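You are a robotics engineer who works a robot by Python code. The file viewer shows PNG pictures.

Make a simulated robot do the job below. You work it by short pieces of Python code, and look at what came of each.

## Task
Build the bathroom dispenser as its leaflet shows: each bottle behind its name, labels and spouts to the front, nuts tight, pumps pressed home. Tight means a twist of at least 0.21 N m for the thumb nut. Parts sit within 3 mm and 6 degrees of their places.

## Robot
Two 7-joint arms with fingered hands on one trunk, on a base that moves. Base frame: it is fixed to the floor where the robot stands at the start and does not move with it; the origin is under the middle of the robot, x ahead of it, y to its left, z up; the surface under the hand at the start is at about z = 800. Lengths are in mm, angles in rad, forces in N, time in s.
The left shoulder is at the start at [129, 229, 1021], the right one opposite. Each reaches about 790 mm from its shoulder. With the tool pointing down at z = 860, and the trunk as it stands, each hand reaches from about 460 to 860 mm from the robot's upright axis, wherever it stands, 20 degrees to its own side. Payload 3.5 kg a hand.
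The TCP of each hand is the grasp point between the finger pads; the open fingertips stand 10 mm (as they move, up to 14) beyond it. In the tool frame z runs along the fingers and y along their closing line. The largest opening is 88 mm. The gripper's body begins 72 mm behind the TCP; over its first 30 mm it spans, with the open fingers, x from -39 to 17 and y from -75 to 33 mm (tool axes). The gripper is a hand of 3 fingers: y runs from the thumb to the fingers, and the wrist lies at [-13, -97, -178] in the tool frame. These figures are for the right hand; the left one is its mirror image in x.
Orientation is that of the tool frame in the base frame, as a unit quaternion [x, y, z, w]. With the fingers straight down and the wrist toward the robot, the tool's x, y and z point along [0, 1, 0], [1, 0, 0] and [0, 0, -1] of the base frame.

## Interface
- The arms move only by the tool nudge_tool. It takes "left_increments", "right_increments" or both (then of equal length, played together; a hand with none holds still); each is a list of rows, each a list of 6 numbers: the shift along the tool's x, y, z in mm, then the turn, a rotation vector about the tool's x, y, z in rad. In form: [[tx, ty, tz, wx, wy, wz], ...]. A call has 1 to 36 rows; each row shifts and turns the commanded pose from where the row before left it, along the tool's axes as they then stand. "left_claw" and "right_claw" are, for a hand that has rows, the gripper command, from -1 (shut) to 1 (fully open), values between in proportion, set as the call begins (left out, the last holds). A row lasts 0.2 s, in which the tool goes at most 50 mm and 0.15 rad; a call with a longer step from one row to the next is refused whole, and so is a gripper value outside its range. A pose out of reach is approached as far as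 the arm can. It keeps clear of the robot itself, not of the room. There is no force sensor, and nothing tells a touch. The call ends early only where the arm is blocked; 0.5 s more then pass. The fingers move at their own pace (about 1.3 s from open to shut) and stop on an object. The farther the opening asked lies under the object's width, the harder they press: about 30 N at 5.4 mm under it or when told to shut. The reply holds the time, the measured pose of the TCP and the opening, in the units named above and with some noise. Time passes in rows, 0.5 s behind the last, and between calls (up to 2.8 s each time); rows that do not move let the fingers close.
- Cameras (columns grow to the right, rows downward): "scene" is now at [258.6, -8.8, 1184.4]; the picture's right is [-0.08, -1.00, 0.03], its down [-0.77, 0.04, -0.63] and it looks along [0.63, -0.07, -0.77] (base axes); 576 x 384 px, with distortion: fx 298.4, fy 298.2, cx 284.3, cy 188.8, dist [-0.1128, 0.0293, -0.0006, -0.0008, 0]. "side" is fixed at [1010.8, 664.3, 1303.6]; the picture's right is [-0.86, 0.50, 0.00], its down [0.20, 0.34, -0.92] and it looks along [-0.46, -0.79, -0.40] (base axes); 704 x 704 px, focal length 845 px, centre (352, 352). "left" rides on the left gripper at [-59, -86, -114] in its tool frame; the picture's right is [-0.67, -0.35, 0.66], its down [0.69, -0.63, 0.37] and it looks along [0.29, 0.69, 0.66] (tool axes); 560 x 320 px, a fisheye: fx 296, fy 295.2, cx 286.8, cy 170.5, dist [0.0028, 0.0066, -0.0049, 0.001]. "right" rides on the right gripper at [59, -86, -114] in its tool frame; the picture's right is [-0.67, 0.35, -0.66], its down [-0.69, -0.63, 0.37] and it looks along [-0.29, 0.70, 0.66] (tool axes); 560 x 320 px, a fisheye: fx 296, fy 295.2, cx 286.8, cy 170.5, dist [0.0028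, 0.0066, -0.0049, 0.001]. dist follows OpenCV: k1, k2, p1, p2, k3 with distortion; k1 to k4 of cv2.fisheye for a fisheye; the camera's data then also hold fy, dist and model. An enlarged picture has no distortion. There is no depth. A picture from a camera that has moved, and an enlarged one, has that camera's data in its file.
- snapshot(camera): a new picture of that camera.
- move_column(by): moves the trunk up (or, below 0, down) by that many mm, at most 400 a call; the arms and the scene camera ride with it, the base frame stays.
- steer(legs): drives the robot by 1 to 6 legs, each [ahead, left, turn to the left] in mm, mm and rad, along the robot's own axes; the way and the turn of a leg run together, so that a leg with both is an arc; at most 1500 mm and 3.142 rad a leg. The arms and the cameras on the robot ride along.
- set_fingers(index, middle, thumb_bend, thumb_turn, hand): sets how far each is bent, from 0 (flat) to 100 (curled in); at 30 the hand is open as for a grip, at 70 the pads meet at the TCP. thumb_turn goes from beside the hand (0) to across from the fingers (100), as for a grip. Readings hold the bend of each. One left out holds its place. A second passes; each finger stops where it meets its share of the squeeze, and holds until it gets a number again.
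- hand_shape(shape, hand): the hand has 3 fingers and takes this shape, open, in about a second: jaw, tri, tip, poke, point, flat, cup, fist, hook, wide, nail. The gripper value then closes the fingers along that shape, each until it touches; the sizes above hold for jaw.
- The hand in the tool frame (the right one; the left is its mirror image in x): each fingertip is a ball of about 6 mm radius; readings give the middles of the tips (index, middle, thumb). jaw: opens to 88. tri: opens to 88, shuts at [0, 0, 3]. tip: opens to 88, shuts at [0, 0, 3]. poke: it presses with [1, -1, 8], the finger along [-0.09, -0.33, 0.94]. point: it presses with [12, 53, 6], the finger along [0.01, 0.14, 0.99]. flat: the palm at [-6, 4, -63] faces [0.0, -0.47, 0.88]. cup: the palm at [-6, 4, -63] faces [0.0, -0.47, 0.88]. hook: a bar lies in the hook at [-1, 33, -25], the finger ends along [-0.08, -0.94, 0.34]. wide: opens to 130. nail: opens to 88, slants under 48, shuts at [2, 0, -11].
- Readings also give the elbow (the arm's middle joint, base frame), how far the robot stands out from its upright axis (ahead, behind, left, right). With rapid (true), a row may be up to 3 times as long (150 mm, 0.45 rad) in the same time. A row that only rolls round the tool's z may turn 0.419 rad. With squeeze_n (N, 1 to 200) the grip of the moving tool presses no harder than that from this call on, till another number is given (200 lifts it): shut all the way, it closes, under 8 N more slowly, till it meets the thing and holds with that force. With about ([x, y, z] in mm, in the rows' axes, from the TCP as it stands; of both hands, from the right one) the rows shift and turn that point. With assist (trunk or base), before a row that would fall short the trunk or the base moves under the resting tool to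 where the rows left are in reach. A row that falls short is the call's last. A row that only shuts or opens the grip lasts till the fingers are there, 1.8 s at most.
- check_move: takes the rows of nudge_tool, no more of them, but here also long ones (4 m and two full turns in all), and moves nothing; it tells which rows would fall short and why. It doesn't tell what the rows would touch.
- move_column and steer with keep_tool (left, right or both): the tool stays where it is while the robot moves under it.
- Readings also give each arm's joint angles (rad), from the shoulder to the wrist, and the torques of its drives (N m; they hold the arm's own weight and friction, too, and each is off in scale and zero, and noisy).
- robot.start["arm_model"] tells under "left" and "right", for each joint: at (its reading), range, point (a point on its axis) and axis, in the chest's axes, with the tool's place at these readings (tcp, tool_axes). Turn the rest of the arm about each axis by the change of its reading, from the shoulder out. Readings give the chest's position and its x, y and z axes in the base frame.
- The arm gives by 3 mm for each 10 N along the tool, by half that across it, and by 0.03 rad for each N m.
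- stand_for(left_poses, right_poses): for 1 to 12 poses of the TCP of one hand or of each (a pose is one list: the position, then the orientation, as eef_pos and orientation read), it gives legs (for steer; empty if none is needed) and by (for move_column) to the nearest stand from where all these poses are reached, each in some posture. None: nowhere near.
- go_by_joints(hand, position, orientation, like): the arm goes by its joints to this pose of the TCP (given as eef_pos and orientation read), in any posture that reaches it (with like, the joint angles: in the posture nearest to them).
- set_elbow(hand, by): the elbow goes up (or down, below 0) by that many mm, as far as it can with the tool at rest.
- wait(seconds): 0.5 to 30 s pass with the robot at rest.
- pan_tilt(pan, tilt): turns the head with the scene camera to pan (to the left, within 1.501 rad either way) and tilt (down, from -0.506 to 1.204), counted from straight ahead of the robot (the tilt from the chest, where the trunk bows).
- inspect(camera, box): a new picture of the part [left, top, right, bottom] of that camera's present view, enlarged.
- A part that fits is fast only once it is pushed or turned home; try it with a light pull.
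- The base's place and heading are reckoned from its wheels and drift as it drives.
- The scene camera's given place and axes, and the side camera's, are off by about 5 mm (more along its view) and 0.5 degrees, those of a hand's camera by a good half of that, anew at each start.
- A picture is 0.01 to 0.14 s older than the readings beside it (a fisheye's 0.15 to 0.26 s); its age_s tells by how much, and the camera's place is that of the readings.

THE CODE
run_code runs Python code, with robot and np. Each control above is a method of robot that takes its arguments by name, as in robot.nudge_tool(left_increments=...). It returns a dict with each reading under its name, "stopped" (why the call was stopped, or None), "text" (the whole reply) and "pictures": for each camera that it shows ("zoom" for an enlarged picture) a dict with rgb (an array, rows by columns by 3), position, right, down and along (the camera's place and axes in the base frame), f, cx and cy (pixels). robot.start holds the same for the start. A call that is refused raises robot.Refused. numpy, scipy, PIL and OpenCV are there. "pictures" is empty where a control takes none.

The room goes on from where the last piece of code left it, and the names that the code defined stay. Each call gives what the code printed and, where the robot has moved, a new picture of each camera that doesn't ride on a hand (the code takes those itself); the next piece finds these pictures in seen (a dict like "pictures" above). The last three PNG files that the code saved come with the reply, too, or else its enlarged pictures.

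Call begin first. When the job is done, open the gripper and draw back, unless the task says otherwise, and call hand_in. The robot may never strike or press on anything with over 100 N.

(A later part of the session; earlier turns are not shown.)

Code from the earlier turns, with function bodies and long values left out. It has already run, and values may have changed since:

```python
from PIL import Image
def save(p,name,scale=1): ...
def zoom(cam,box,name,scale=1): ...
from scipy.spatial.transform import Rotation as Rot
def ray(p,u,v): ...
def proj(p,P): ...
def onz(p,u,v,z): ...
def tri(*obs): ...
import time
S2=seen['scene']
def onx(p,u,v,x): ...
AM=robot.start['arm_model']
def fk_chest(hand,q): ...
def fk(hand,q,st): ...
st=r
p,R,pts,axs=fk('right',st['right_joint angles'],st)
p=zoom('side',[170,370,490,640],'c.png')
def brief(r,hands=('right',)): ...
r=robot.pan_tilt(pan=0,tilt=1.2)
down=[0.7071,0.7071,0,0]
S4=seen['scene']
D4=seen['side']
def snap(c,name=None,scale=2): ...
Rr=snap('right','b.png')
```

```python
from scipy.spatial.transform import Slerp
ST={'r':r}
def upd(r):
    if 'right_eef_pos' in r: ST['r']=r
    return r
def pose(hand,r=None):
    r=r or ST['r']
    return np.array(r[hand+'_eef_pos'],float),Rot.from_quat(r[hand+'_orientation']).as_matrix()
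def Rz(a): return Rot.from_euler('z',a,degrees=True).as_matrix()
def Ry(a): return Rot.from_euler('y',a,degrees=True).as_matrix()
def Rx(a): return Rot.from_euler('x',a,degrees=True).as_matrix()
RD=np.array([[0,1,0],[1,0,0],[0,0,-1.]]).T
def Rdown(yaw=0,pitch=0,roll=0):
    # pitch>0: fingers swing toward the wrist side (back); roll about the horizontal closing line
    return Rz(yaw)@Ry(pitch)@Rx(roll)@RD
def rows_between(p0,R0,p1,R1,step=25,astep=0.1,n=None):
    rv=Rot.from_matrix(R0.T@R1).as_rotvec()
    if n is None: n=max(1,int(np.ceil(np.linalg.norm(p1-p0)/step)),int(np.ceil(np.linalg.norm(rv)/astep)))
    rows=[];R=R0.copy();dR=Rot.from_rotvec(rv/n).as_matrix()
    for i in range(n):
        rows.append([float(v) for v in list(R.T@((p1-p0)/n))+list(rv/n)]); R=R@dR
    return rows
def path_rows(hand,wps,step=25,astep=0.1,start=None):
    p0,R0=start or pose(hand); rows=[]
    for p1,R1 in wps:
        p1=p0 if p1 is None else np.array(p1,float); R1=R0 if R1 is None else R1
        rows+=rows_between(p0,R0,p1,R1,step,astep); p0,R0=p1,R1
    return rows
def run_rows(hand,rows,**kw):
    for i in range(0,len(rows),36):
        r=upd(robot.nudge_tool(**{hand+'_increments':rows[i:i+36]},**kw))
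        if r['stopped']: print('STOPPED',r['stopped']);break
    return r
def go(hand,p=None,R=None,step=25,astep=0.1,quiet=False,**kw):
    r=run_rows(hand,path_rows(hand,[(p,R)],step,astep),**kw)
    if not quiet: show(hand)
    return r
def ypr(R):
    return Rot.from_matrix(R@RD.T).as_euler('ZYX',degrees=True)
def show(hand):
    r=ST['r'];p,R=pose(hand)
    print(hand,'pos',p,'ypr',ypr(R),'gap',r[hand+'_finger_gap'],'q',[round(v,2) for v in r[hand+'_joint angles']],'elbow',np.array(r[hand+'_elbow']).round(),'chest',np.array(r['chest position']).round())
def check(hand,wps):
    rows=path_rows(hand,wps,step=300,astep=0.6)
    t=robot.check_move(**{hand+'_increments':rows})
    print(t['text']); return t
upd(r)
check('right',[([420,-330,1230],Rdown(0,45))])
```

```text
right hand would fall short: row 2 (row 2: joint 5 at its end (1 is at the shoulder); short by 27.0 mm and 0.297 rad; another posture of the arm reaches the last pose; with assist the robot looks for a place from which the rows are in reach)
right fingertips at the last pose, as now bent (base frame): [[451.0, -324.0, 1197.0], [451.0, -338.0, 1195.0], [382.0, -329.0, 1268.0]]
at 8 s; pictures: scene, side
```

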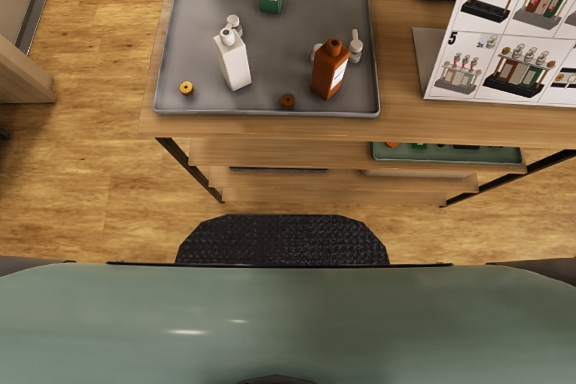

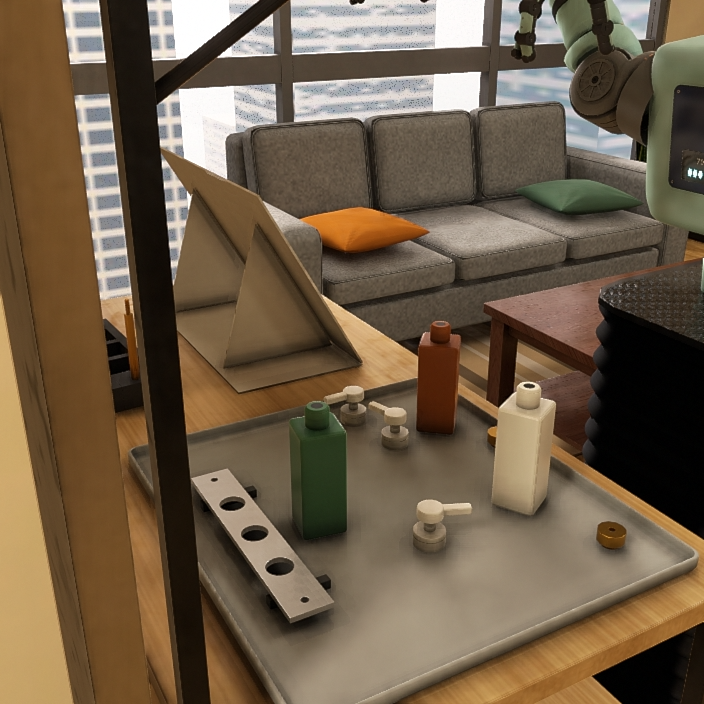

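```python
def jac_ik(hand,st,p_t,R_t,q0,iters=60,elbow_pref=None):
    rng=np.array(AM[hand]['range']); q=np.array(q0,float)
    for it in range(iters):
        p,R,pts,axs=fk(hand,q,st)
        e=np.r_[(p_t-p)/300.,Rot.from_matrix(R_t@R.T).as_rotvec()]
        if np.linalg.norm(e)<1e-3: return q,True
        J=np.r_[np.cross(axs,p-pts).T/300.,axs.T]
        dq=J.T@np.linalg.solve(J@J.T+1e-3*np.eye(6),e)
        m=np.abs(dq).max()
        if m>0.4: dq*=0.4/m
        q=np.clip(q+dq,rng[:,0]+0.02,rng[:,1]-0.02)
    return q,False
def mkst(bx,by,hd,level=0):
    # chest relative to the robot axis, from readings at column levels 0 and 150
    t=level/150.
    cx=77.8+(14.1-77.8)*t; cz=1002.1+(1167.8-1002.1)*t; b=0.3428+(0.1211-0.3428)*t
    Rb=Rz(hd); C=Rb@Ry(np.degrees(b))
    return {'chest position':np.array([bx,by,0])+Rb@np.array([cx,-4,cz]),'chest axes':C.T}
LEAF=dict(x0=440,z0=802,x1=603,z1=1058,y0=-725,y1=-288)
def d_leaf(P):
    P=np.atleast_2d(P);a=np.array([LEAF['x0'],LEAF['z0']]);b=np.array([LEAF['x1'],LEAF['z1']])
    Q=P[:,[0,2]];t=np.clip((Q-a)@(b-a)/((b-a)@(b-a)),0,1)
    d=np.linalg.norm(Q-a-np.outer(t,b-a),axis=1)
    dy=np.maximum(0,np.maximum(LEAF['y0']-P[:,1],P[:,1]-LEAF['y1']))
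    return np.hypot(d,dy)
SHELF=dict(x=640,z=1360)
def d_shelf(P):
    P=np.atleast_2d(P)
    dx=np.maximum(0,SHELF['x']-P[:,0]);dz=np.maximum(0,np.maximum(SHELF['z']-P[:,2],P[:,2]-SHELF['z']-300))
    return np.hypot(dx,dz)
def arm_pts(hand,q,st):
    p,R,pts,axs=fk(hand,q,st)
    ch=[pts[1],pts[3],pts[4],pts[5],pts[6]]
    P=np.concatenate([np.linspace(a,b,10) for a,b in zip(ch[:-1],ch[1:])])
    cam=p+R@np.array([59 if hand=='right' else -59,-86,-114])
    return P,cam,pts
def clear(hand,q,st):
    P,cam,pts=arm_pts(hand,q,st)
    return round(d_leaf(P).min()),round(d_leaf(cam).min()),round(d_shelf(P).min())
rs=np.random.RandomState(0)
def sols(hand,st,p,R,n=30):
    rng=np.array(AM[hand]['range']);out=[]
    for i in range(n):
        q0=rng[:,0]+rs.rand(7)*(rng[:,1]-rng[:,0])
        q,ok=jac_ik(hand,st,np.array(p,float),R,q0)
        if ok: out.append(q)
    return out
def margin(hand,q):
    rng=np.array(AM[hand]['range']); return np.minimum(q-rng[:,0],rng[:,1]-q).min()
np.set_printoptions(precision=2,suppress=True,linewidth=160)
t0=time.time()
st=mkst(70,-200,20,50)
for q in sorted(sols('right',st,[753,-440,920],Rdown(0),60),key=lambda q:fk('right',q,st)[2][3][2]):
    print(q,fk('right',q,st)[2][3].round(),clear('right',q,st),round(margin('right',q),2))
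print(time.time()-t0)
```

```text
[ 0.9   0.54  0.57  1.81  1.23 -2.58  1.04] [ 487. -444.  865.] (6, 68, 262) 0.28
[0.87 0.59 0.53 1.8  2.37 2.55 2.17] [ 484. -460.  867.] (2, 68, 262) 0.31
[1.05 0.35 0.76 1.81 1.96 2.6  1.79] [ 497. -378.  870.] (12, 68, 262) 0.26
[1.07 0.32 0.79 1.82 1.93 2.59 1.76] [ 499. -368.  873.] (12, 68, 262) 0.27
[ 0.81  0.71  0.44  1.8   1.35 -2.46  1.15] [ 478. -495.  876.] (2, 68, 262) 0.4
[ 1.11  0.28  0.84  1.82  0.81 -2.57  0.64] [ 501. -352.  878.] (11, 68, 262) 0.3
[ 0.78  0.77  0.4   1.8   1.38 -2.4   1.17] [ 475. -512.  883.] (1, 68, 262) 0.46
[0.77 0.81 0.37 1.8  2.77 2.36 2.55] [ 473. -521.  888.] (1, 68, 262) 0.09
[ 1.18  0.22  0.92  1.82  0.66 -2.51  0.49] [ 504. -329.  888.] (7, 68, 262) 0.35
[0.75 0.85 0.35 1.8  2.84 2.32 2.62] [ 470. -532.  893.] (2, 68, 262) 0.02
[0.75 0.85 0.35 1.8  2.84 2.32 2.62] [ 470. -532.  893.] (2, 68, 262) 0.02
[ 0.7   1.    0.24  1.79  1.47 -2.15  1.23] [ 462. -568.  920.] (0, 68, 262) 0.71
[ 1.37  0.1   1.14  1.83  0.28 -2.31  0.12] [ 509. -277.  925.] (1, 68, 262) 0.51
[ 1.43  0.08  1.21  1.83  0.17 -2.24  0.02] [ 509. -264.  938.] (1, 68, 262) 0.48
[ 1.48  0.06  1.27  1.83  0.09 -2.18 -0.07] [ 510. -253.  951.] (0, 68, 262) 0.46
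[ 1.54  0.04  1.34  1.83 -0.01 -2.11 -0.17] [ 510. -242.  967.] (1, 68, 262) 0.44
[ 0.65  1.28  0.04  1.79  1.53 -1.84  1.25] [ 447. -612.  981.] (5, 68, 262) 0.72
[ 0.64  1.33 -0.01  1.79 -2.7   1.77 -2.98] [ 445. -618.  995.] (9, 68, 262) 0.02
[ 1.68  0.02  1.49  1.83 -0.21 -1.95 -0.36] [ 511. -224. 1002.] (1, 68, 262) 0.42
[ 0.65  1.36 -0.03  1.79 -2.66  1.74 -2.95] [ 444. -621. 1002.] (11, 68, 262) 0.05
[ 0.65  1.41 -0.08  1.79 -2.6   1.68 -2.9 ] [ 441. -625. 1015.] (15, 68, 262) 0.1
[1.83 0.02 1.67 1.83 1.64 1.77 1.49] [ 509. -212. 1044.] (15, 68, 262) 0.42
[1.84 0.02 1.67 1.83 1.64 1.77 1.49] [ 509. -212. 1044.] (15, 68, 262) 0.42
[ 1.85  0.02  1.69  1.83 -0.42 -1.75 -0.57] [ 509. -211. 1048.] (17, 68, 262) 0.42
[ 0.73  1.59 -0.31  1.8  -2.4   1.46 -2.73] [ 435. -632. 1063.] (31, 68, 262) 0.28
[ 0.89  1.69 -0.56  1.81 -2.28  1.32 -2.63] [ 431. -632. 1095.] (41, 68, 262) 0.37
[ 0.92  1.7  -0.59  1.81 -2.27  1.31 -2.62] [ 431. -631. 1097.] (41, 68, 262) 0.38
[ 0.97  1.72 -0.66  1.81  1.61 -1.29  1.26] [ 431. -631. 1103.] (43, 68, 261) 0.7
[ 1.33  1.77 -1.09  1.83 -2.18  1.18 -2.54] [ 429. -626. 1127.] (48, 68, 256) 0.47
[-1.13  2.09  1.28  1.67 -2.06  1.04 -2.5 ] [ 422. -611. 1152.] (53, 68, 247) 0.02
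[-1.13  2.09  1.28  1.67  1.64 -1.04  1.21] [ 422. -611. 1152.] (54, 68, 247) 0.02
[ 1.98  1.79 -1.83  1.83  1.58 -1.06  1.25] [ 428. -618. 1154.] (54, 68, 246) 0.68
[ 2.1   1.78 -1.97  1.83 -2.12  1.04 -2.45] [ 428. -616. 1159.] (55, 68, 244) 0.55
[-0.82  2.11  0.92  1.69  1.67 -0.97  1.2 ] [ 422. -605. 1166.] (56, 68, 241) 0.34
[-0.77  2.12  0.86  1.69  1.68 -0.96  1.2 ] [ 422. -603. 1169.] (56, 68, 239) 0.38
[ 2.29  0.2   2.19  1.82 -0.91 -1.17 -1.04] [ 496. -229. 1183.] (63, 68, 212) 0.37
[ 2.58  1.7  -2.55  1.81 -2.04  0.9  -2.37] [ 428. -602. 1189.] (59, 68, 229) 0.02
[-0.35  2.3   0.26  1.71 -1.71  0.7  -2.36] [ 422. -570. 1216.] (62, 68, 215) 0.26
[ 2.42  0.32  2.35  1.82 -1.07 -0.95 -1.17] [ 489. -256. 1225.] (66, 68, 186) 0.22
[2.48 0.39 2.42 1.81 1.55 0.84 1.47] [ 485. -273. 1242.] (66, 68, 176) 0.15
[-0.29  2.46  0.07  1.72  1.91 -0.5   1.05] [ 423. -536. 1243.] (64, 68, 199) 0.11
[2.54 0.46 2.49 1.81 1.54 0.73 1.47] [ 481. -292. 1259.] (66, 68, 167) 0.07
2.071661949157715
at 8 s; pictures: none, as the robot has not moved
```

```python
for z in (50,150,300,450): print(z,onz(Rr,41,297,z),onz(Rr,33,290,z),onz(Rr,0,250,z),onz(Rr,30,318,z))
p=zoom('right',[0,220,120,320],'a.png',1.5)
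r=upd(robot.pan_tilt(pan=-0.9,tilt=0.0))
p=snap('scene','b.png')
r=upd(robot.pan_tilt(pan=0.3,tilt=0.0))
p=snap('scene','c.png')
```

```text
50 [ 208.3  -190.64   50.  ] [ 207.24 -147.62   50.  ] [227.41  62.67  50.  ] [ 105.05 -203.45   50.  ]
150 [ 215.03 -196.32  150.  ] [ 214.05 -156.47  150.  ] [232.73  38.31 150.  ] [ 119.39 -208.18  150.  ]
300 [ 225.12 -204.83  300.  ] [ 224.26 -169.75  300.  ] [240.7    1.77 300.  ] [ 140.91 -215.28  300.  ]
450 [ 235.21 -213.35  450.  ] [ 234.46 -183.02  450.  ] [248.68 -34.78 450.  ] [ 162.42 -222.38  450.  ]
at 12 s; pictures: scene, side, a.png, b.png, c.png
```

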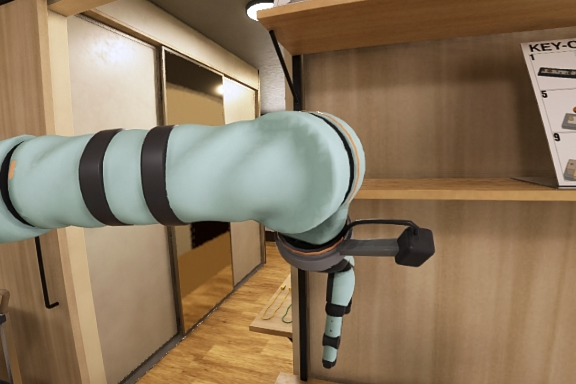

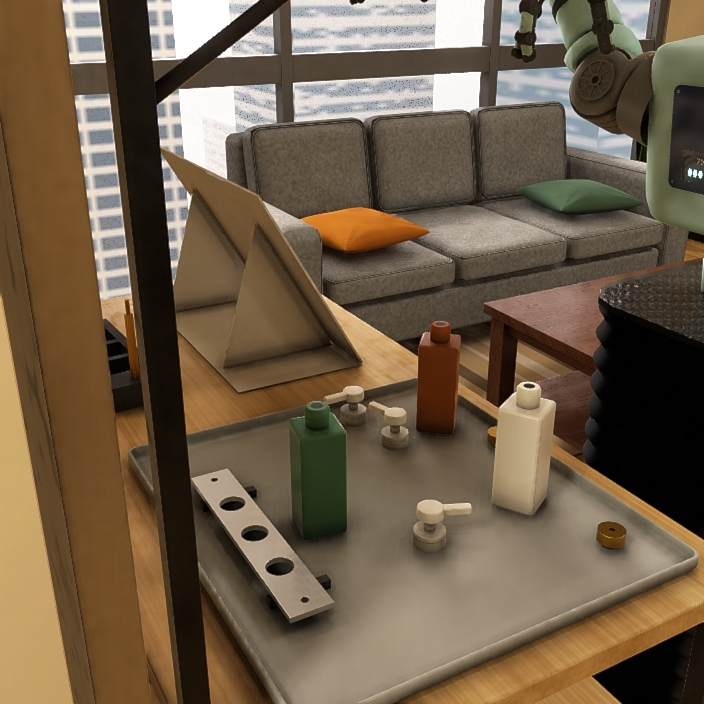

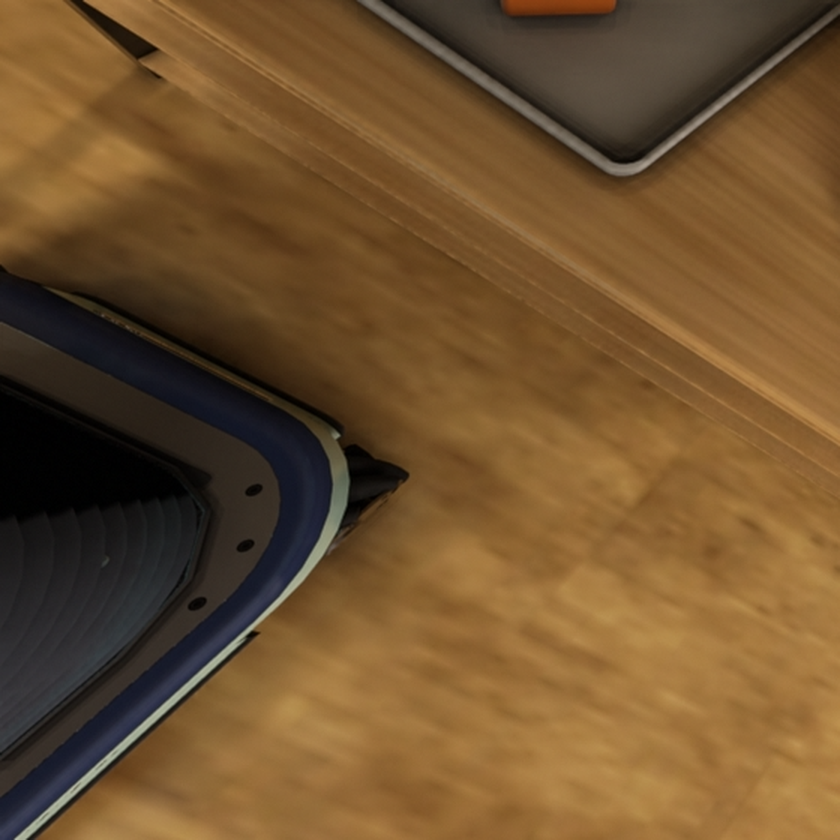

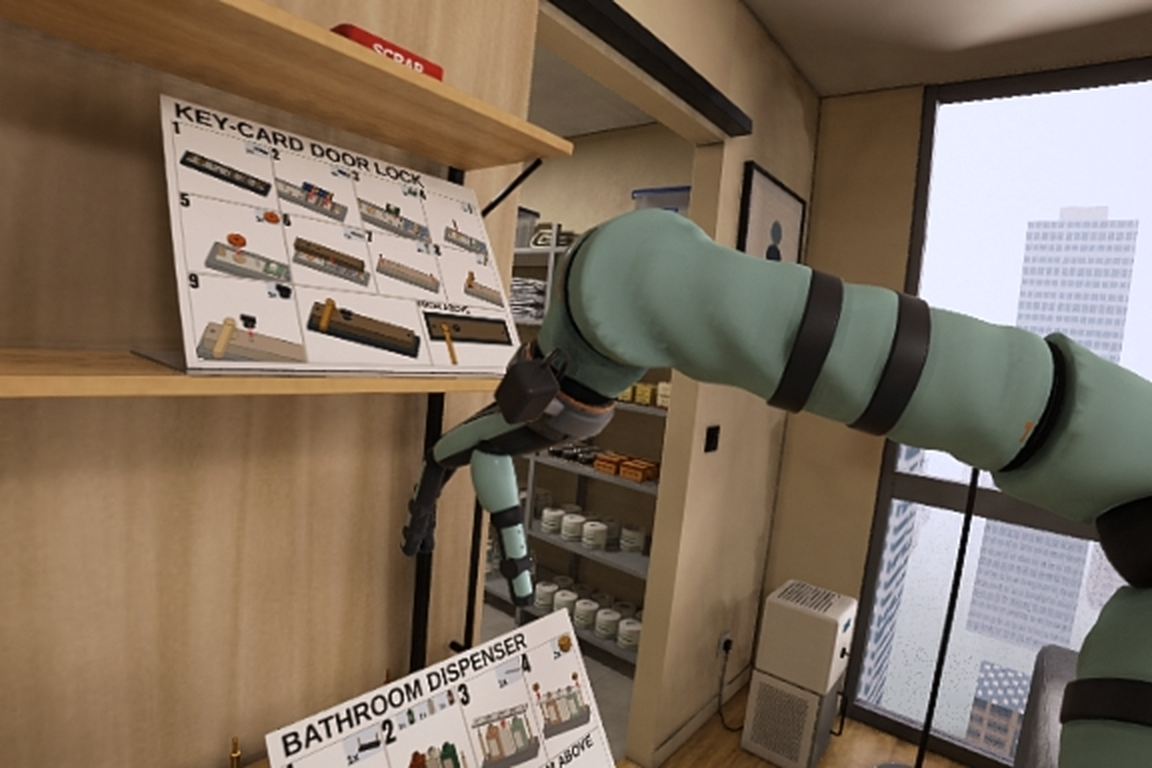

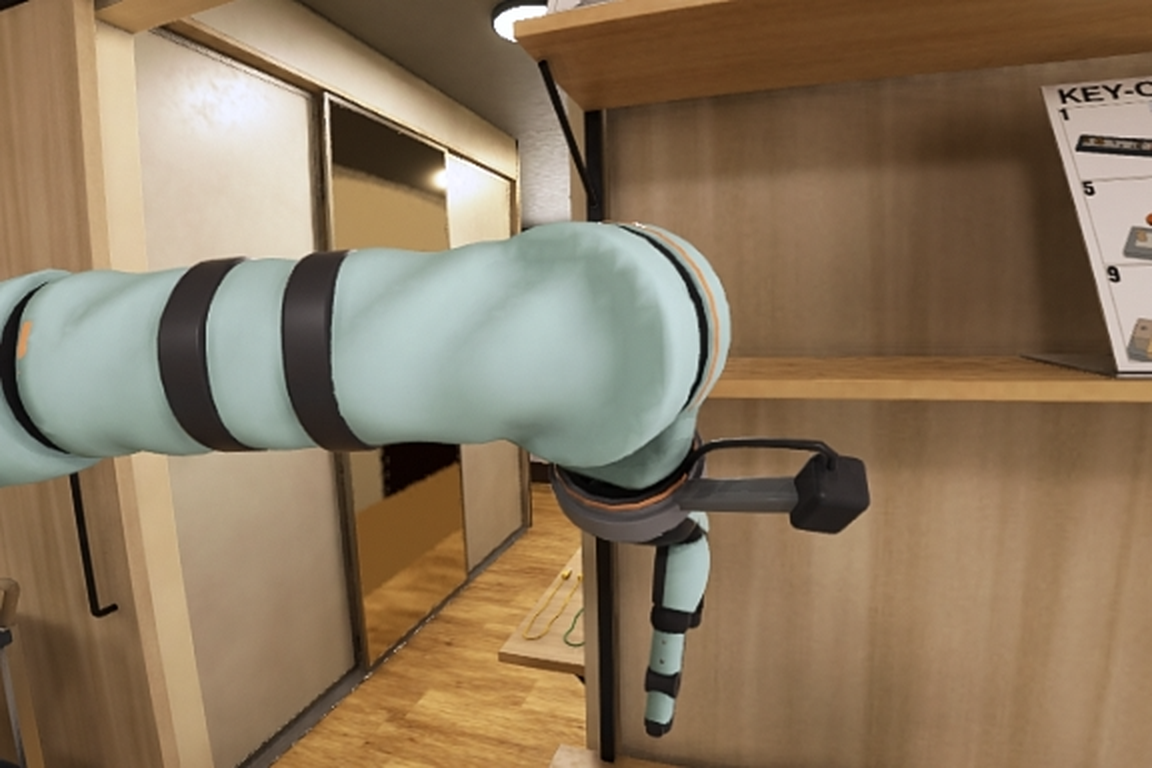

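```python
r=upd(robot.steer(legs=[[0,-130,0],[0,0,0.26]]))
brief(r,('left','right'))
r=upd(robot.pan_tilt(pan=-0.5,tilt=0.8))
Rr=snap('right','a.png')
pz=zoom('right',[0,200,160,320],'b.png',1.5)
```

```text
t=14.0 stopped=None base=[-3.4, -128.1, 0.268] chest=[7.7, -124.6, 1167.1]
 left pos=[413.9, 51.7, 1252.0] q=[0.608, 0.794, 0.0, -0.001] gap=88.0 joints=[2.428, 1.023, -1.552, 1.848, 2.255, -1.714, 1.859] elbow=[147.5, 269.3, 1405.1]
 right pos=[454.3, -338.3, 1292.4] q=[0.608, 0.794, -0.002, 0.0] gap=87.4 joints=[0.518, 2.426, 0.099, 1.873, 2.66, -1.395, 0.857] elbow=[142.0, -542.0, 1392.1]
at 16 s; pictures: scene, side, a.png, b.png
```

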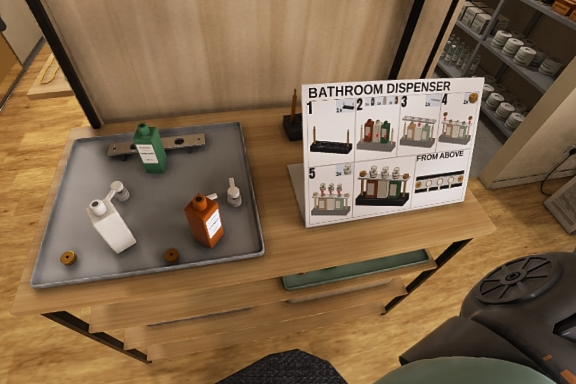

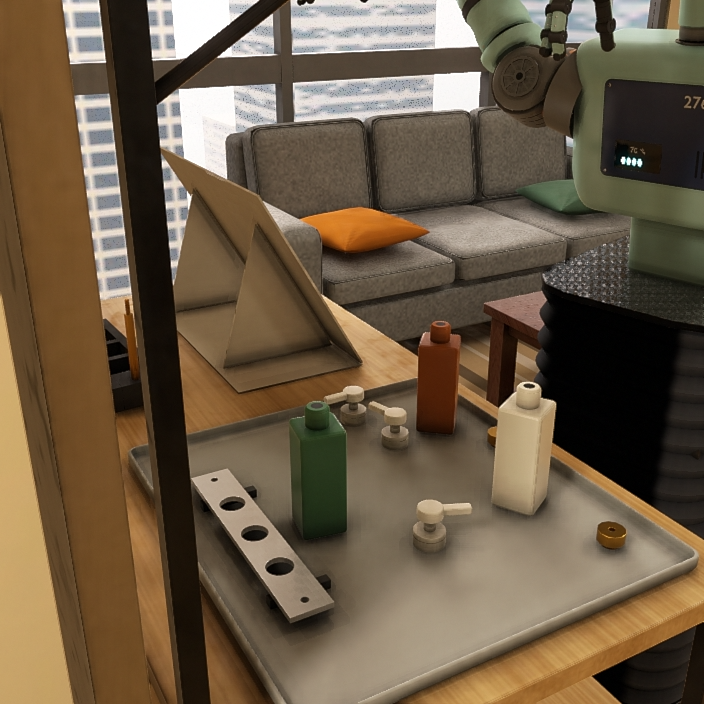

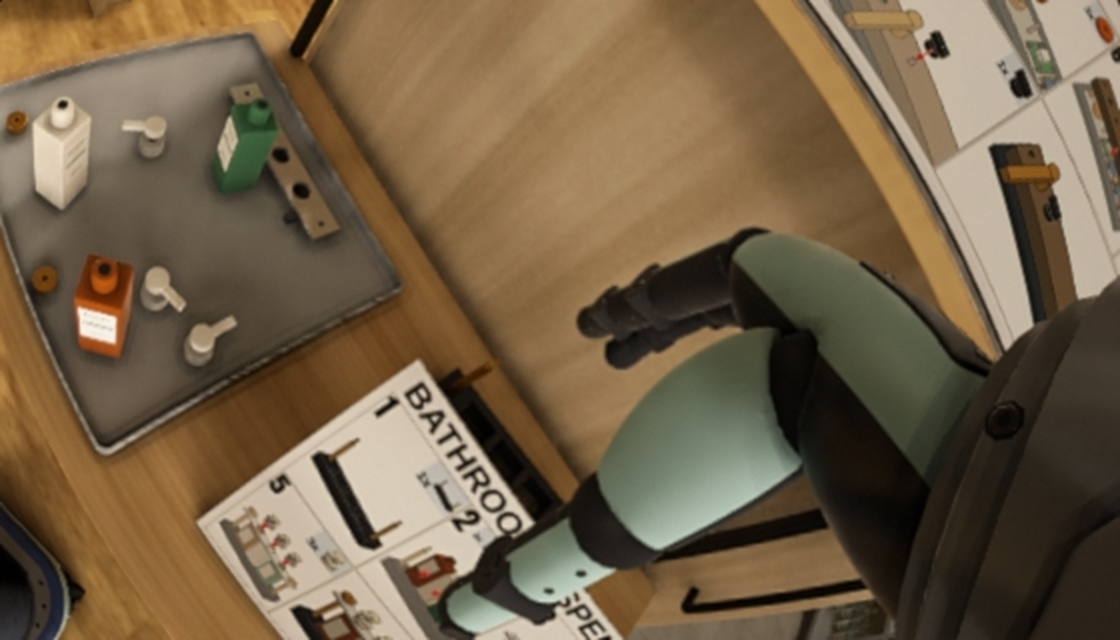

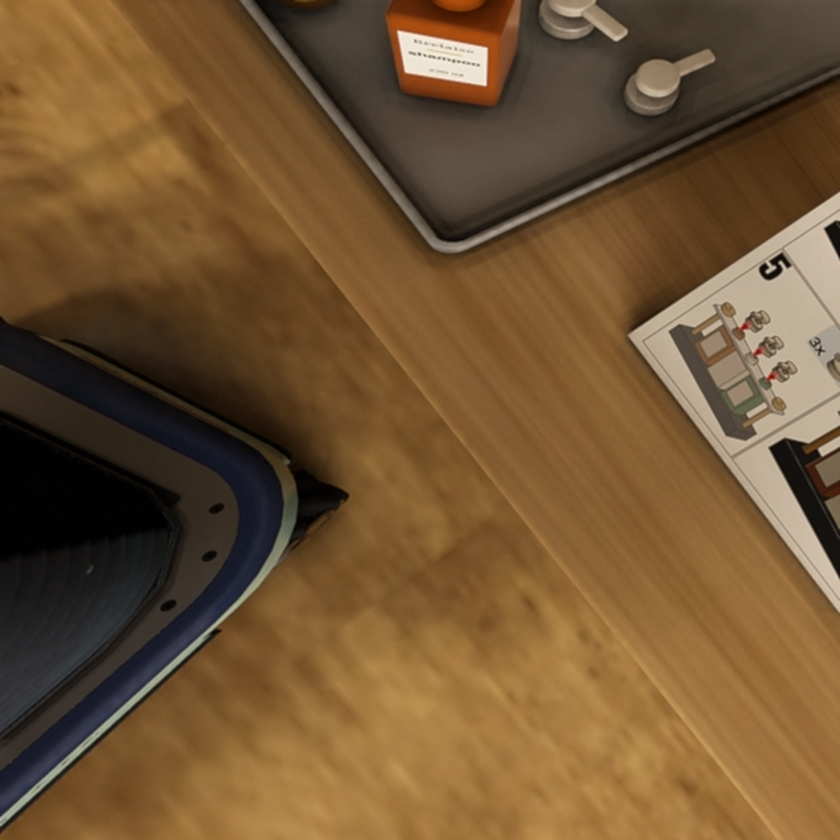

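```python
print(pz['position'])
for z in (50,150): print('wheel',onz(pz,348/1.5,497/1.5,z))
print('bench edge',onz(pz,530/1.5,517/1.5,800),onz(pz,330/1.5,277/1.5,800),onz(pz,760/1.5,790/1.5,800))
```

```text
[ 358.2 -307.2 1405.1]
wheel [ 260.97 -259.69   50.  ]
wheel [ 268.15 -263.2   150.  ]
bench edge [ 360.24 -353.37  800.  ] [ 360.4  -175.56  800.  ] [ 360.83 -576.25  800.  ]
at 16 s; pictures: none, as the robot has not moved
```

```python
r=upd(robot.steer(legs=[[70,0,0]]))
brief(r,('left','right'))
pz=zoom('right',[0,200,160,320],'b.png',1.0)
r=upd(robot.pan_tilt(pan=-0.55,tilt=0.7))
```

```text
t=17.1 stopped=None base=[71.0, -108.8, 0.259] chest=[78.9, -106.5, 1166.9]
 left pos=[485.1, 68.2, 1250.6] q=[0.608, 0.794, -0.001, -0.003] gap=88.0 joints=[2.429, 1.023, -1.552, 1.848, 2.257, -1.716, 1.861] elbow=[217.6, 289.1, 1405.4]
 right pos=[527.0, -323.2, 1289.9] q=[0.609, 0.793, -0.003, -0.001] gap=87.4 joints=[0.524, 2.424, 0.098, 1.874, 2.66, -1.396, 0.859] elbow=[206.4, -522.1, 1391.0]
at 18 s; pictures: scene, side, b.png
```

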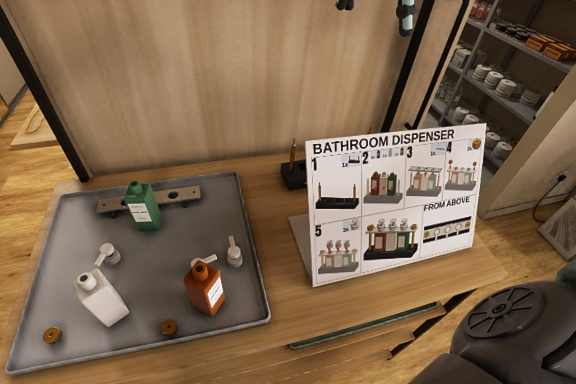

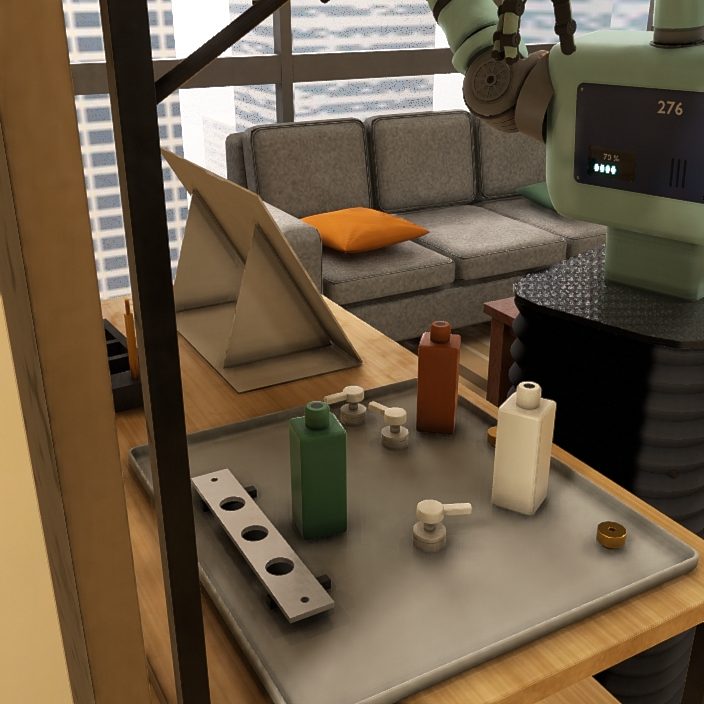

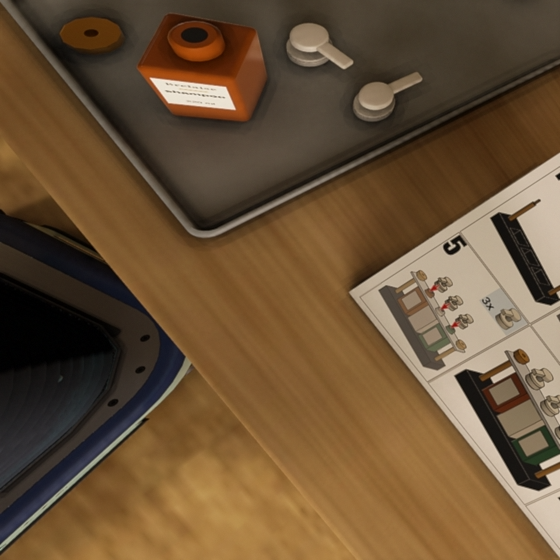

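```python
r=upd(robot.move_column(by=-90))
brief(r,('left','right'))
check('right',[([640,-420,1140],Rdown(0))])
```

```text
t=19.9 stopped=None base=[70.6, -108.9, 0.259] chest=[107.3, -98.4, 1075.2]
 left pos=[480.1, 66.9, 1162.2] q=[0.607, 0.794, 0.003, 0.0] gap=88.0 joints=[2.635, 1.077, -1.58, 1.939, 2.328, -1.752, 1.937] elbow=[231.7, 298.1, 1319.0]
 right pos=[521.3, -324.3, 1203.0] q=[0.609, 0.793, 0.002, 0.0] gap=87.4 joints=[0.901, 2.426, -0.056, 1.951, 2.704, -1.508, 0.927] elbow=[220.1, -533.4, 1283.0]
every row is in reach
right fingertips at the last pose, as now bent (base frame): [[690.0, -414.0, 1138.0], [691.0, -428.0, 1137.0], [591.0, -419.0, 1139.0]]
at 20 s; pictures: scene, side
```

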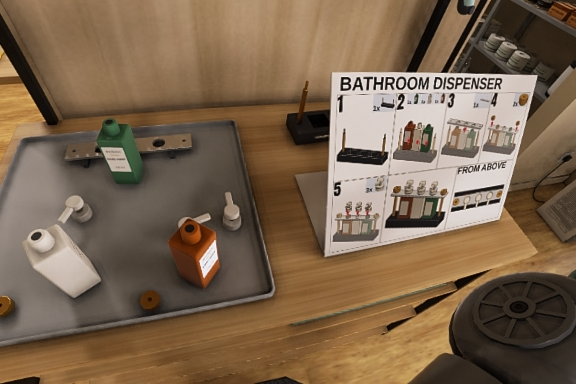

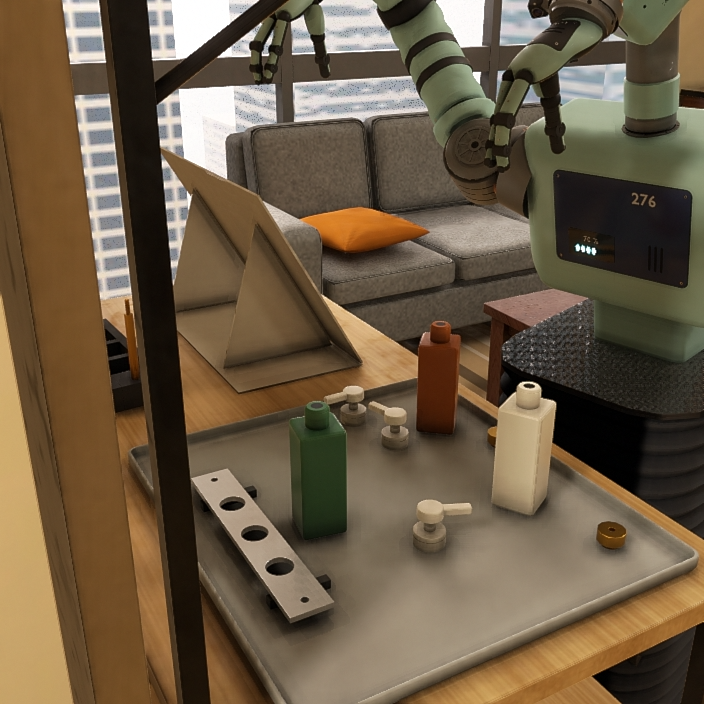

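```python
def zoomat(cam,P,half=45,name=None,scale=1,p=None):
    p=p or snap(cam)
    u,v=proj(p,P); H,W=p['rgb'].shape[:2]
    hx=half if np.isscalar(half) else half[0]; hy=half if np.isscalar(half) else half[1]
    box=[int(max(0,u-hx)),int(max(0,v-hy)),int(min(W,u+hx)),int(min(H,v+hy))]
    z=robot.inspect(camera=cam,box=box)['pictures']['zoom']
    if name: save(z,name,scale)
    return z
go('right',[600,-470,1140],Rdown(0))
go('right',[690,-500,1100],Rdown(0))
Rr=snap('right','a.png')
z1=zoomat('right',[753,-440,850],80,'b.png',1.5)
print(z1['rgb'].shape,z1['f'])
```

```text
right pos [ 601.4 -468.5 1139.8] ypr [-0.    0.24 -0.41] gap 87.4 q [1.16, 2.28, -0.6, 1.81, 2.37, -1.47, 0.85] elbow [ 243. -566. 1229.] chest [ 111.  -99. 1072.]
right pos [ 691.2 -499.5 1100. ] ypr [ 0.16 -0.08  0.24] gap 87.4 q [1.07, 1.94, -0.51, 1.51, 2.15, -1.53, 0.78] elbow [ 329. -578. 1179.] chest [ 112.  -99. 1072.]
(560, 560, 3) 697.5
at 25 s; pictures: scene, side, a.png, b.png
```

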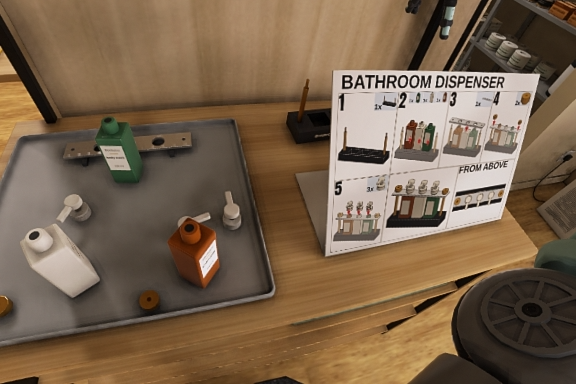

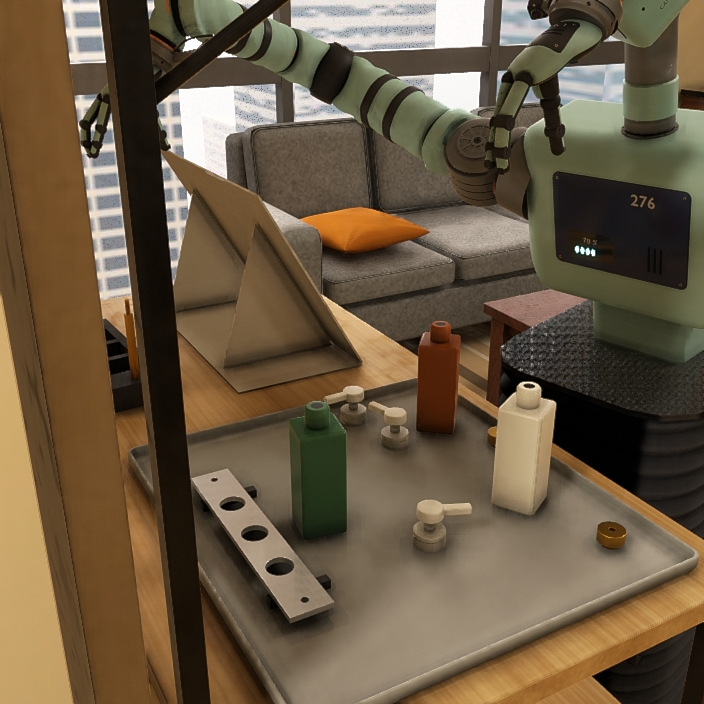

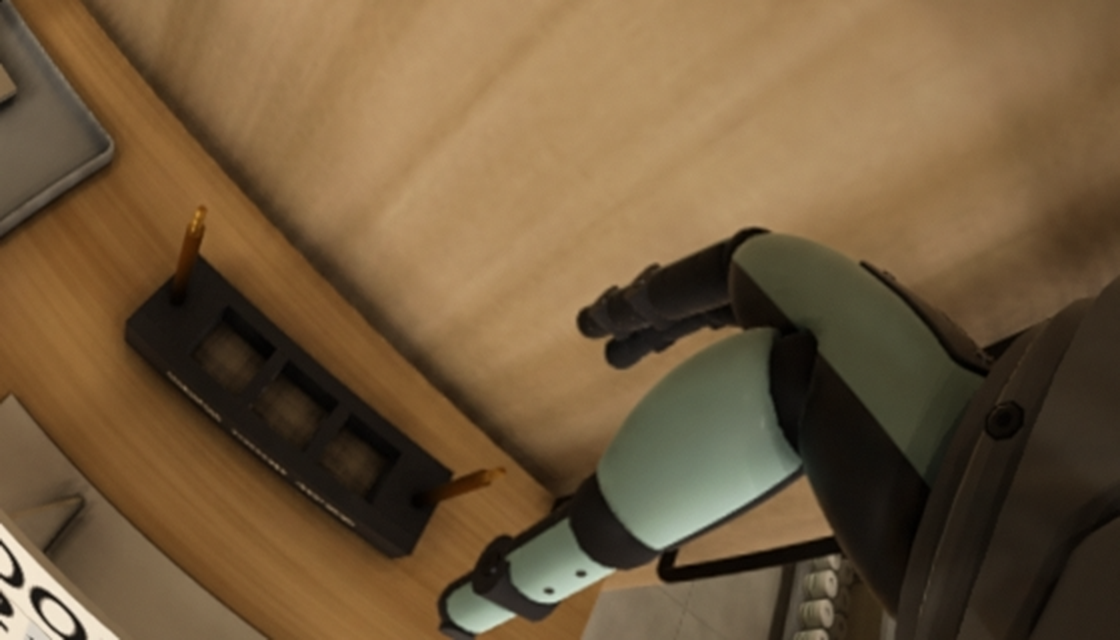

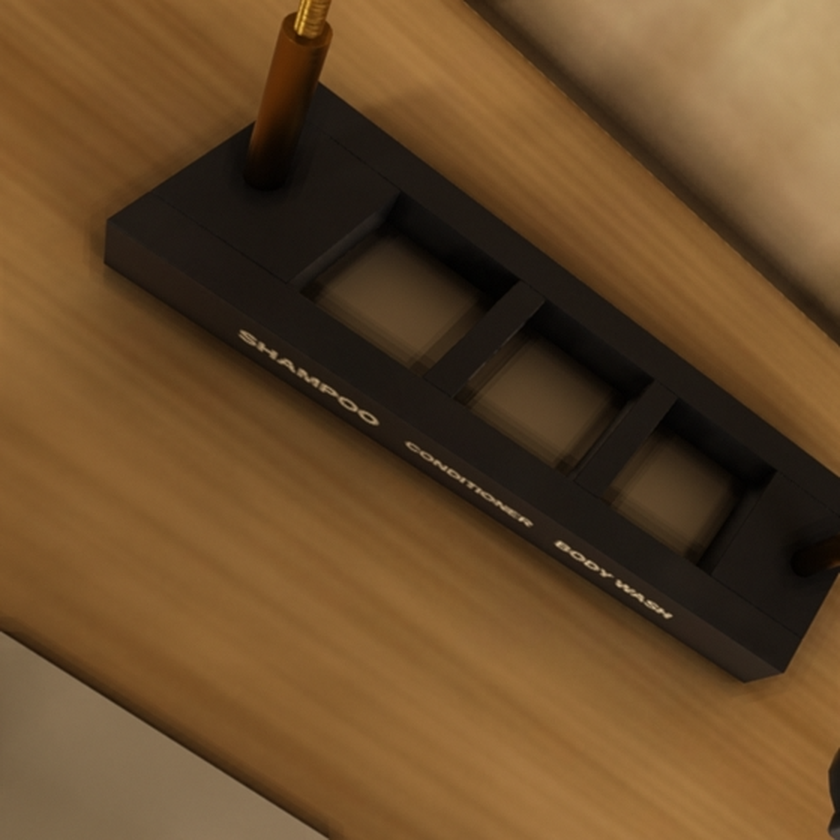

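```python
from PIL import ImageDraw
def bright(rgb,g=0.5,gain=1.0):
    return (np.clip((rgb/255.*gain),0,1)**g*255).astype(np.uint8)
def vis(p,name,scale=1.5,g=1,gain=1,lines=(),pts=(),grid=0):
    im=Image.fromarray(bright(p['rgb'],g,gain))
    im=im.resize((int(im.width*scale),int(im.height*scale)),Image.LANCZOS)
    d=ImageDraw.Draw(im)
    S=lambda uv:((uv[0]+.5)*scale,(uv[1]+.5)*scale)
    if grid:
        H,W=p['rgb'].shape[:2]
        for u in range(0,W,grid):
            d.text((S((u,0))[0]+2,0),str(u),fill=(0,255,255))
            for v in range(0,H,grid):
                x,y=S((u,v)); d.line([(x-3,y),(x+3,y)],fill=(0,255,255)); d.line([(x,y-3),(x,y+3)],fill=(0,255,255))
        for v in range(0,H,grid): d.text((0,S((0,v))[1]+2),str(v),fill=(0,255,255))
    for L in lines:
        uv=proj(p,L); d.line([S(a) for a in uv],fill=(0,255,0),width=1)
    for P in pts:
        x,y=S(proj(p,P)); d.ellipse([x-2,y-2,x+2,y+2],outline=(255,0,0))
    im.save(name)
V=[]
def baseviews():
    p=snap('right'); 
    return dict(st=ST['r'],full=p,pk=zoomat('right',[755,-440,830],70,p=p),L=zoomat('right',[753,-333,935],27,p=p),R=zoomat('right',[753,-549,935],27,p=p))
V.append(baseviews())
vis(V[0]['pk'],'a.png',2,0.55,2,grid=50); vis(V[0]['L'],'b.png',1,grid=50); vis(V[0]['R'],'c.png',1,grid=50)
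print({k:v for k,v in V[0]['L'].items() if k!='rgb'})
```

```text
{'position': array([ 606.7, -443.2, 1215. ]), 'right': array([ 0.35, -0.67,  0.65]), 'down': array([-0.63, -0.68, -0.37]), 'along': array([ 0.7 , -0.28, -0.66]), 'f': 1682.5, 'cx': 1667.0, 'cy': 719.2, 'age_s': 0.221}
at 25 s; pictures: a.png, b.png, c.png
```

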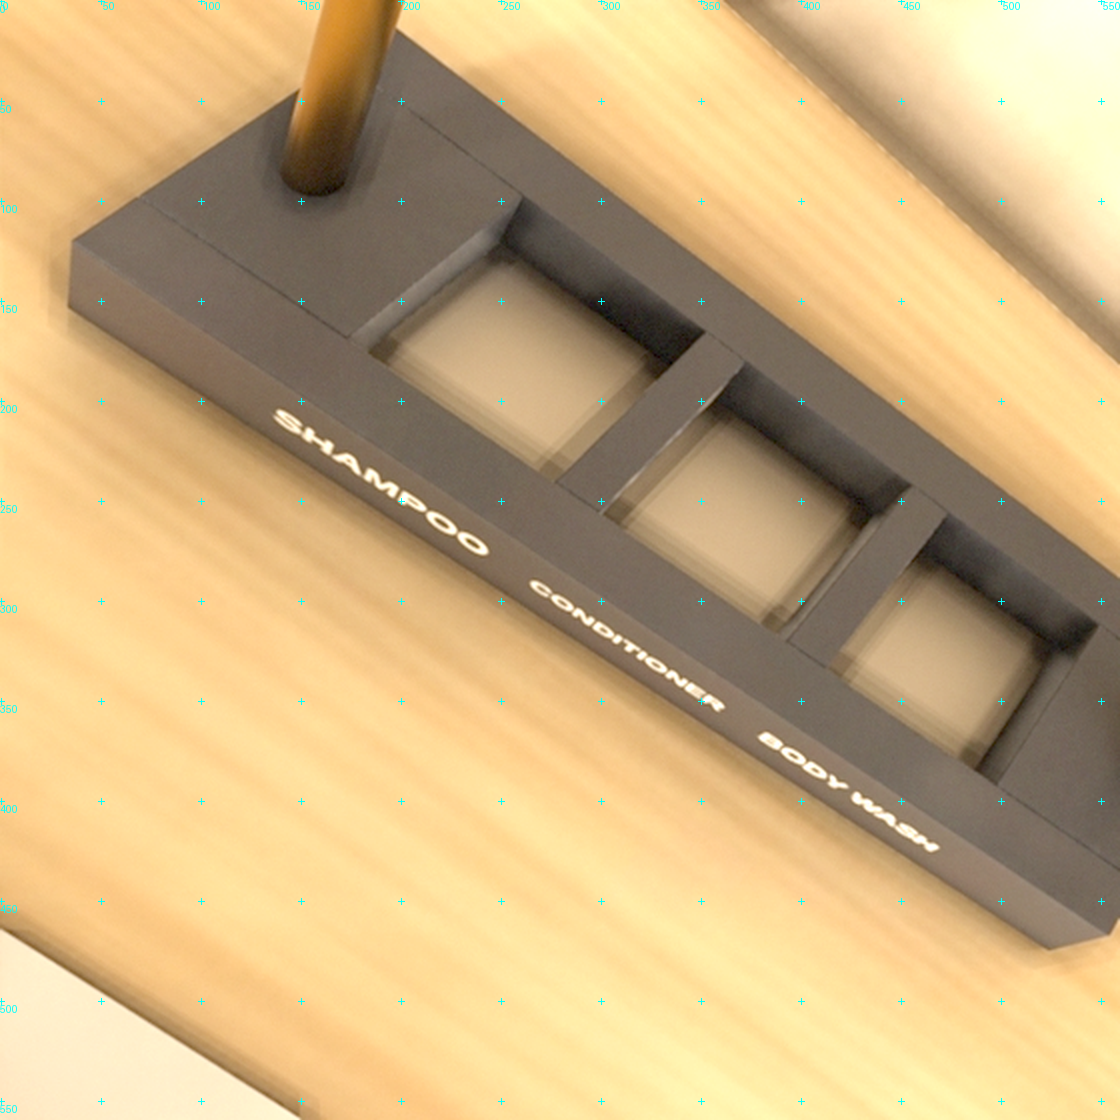

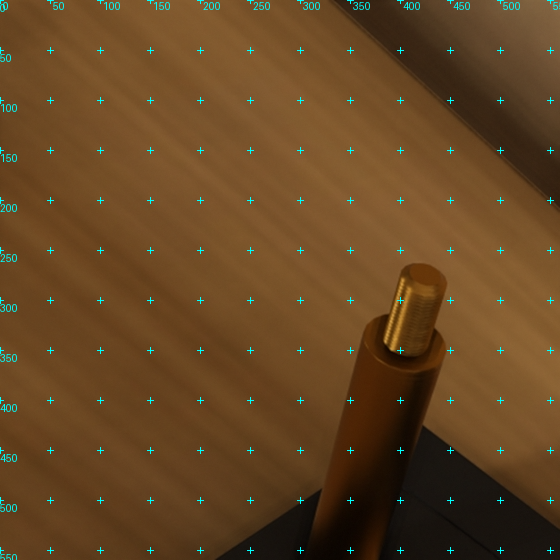

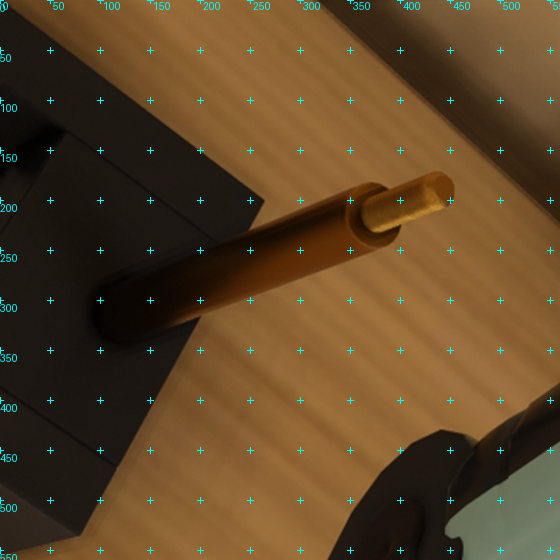

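```python
def baseviews():
    p=snap('right'); 
    return dict(st=ST['r'],full=p,pk=zoomat('right',[763,-447,830],85,p=p),L=zoomat('right',[763,-340,935],27,p=p),R=zoomat('right',[763,-555,935],27,p=p))
check('right',[([700,-380,1095],Rdown(-20)),([740,-560,1080],Rdown(30))])
go('right',[700,-380,1095],Rdown(-20))
V.append(baseviews())
go('right',[740,-560,1080],Rdown(30))
V.append(baseviews())
def tile(ps,name,g=1,gain=1,cols=2,grid=50,scale=1,lines=(),pts=()):
    ims=[]
    for p in ps:
        vis(p,'/tmp/_t.png',scale,g,gain,grid=grid,lines=lines,pts=pts); ims.append(Image.open('/tmp/_t.png').copy())
    w=max(i.width for i in ims);h=max(i.height for i in ims)
    o=Image.new('RGB',(w*cols,h*((len(ims)+cols-1)//cols)))
    for k,i in enumerate(ims): o.paste(i,((k%cols)*w,(k//cols)*h))
    o.save(name)
vis(V[1]['pk'],'a.png',2,0.55,2,grid=50);vis(V[2]['pk'],'b.png',2,0.55,2,grid=50)
tile([V[1]['L'],V[1]['R'],V[2]['L'],V[2]['R']],'c.png')
```

```text
every row is in reach
right fingertips at the last pose, as now bent (base frame): [[778.0, -532.0, 1078.0], [786.0, -544.0, 1077.0], [695.0, -586.0, 1079.0]]
right pos [ 698.3 -379.1 1095.9] ypr [-19.95   0.06   0.32] gap 87.4 q [1.45, 1.58, -0.63, 1.73, 2.0, -2.17, 1.79] elbow [ 417. -535. 1145.] chest [ 112.  -99. 1072.]
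right pos [ 740.6 -563.5 1080.7] ypr [30.    0.4  -0.23] gap 87.4 q [1.31, 1.52, -0.31, 0.78, 2.2, -1.98, 0.01] elbow [ 424. -536. 1123.] chest [ 112. -100. 1072.]
at 29 s; pictures: scene, side, b.png, _t.png, c.png
```

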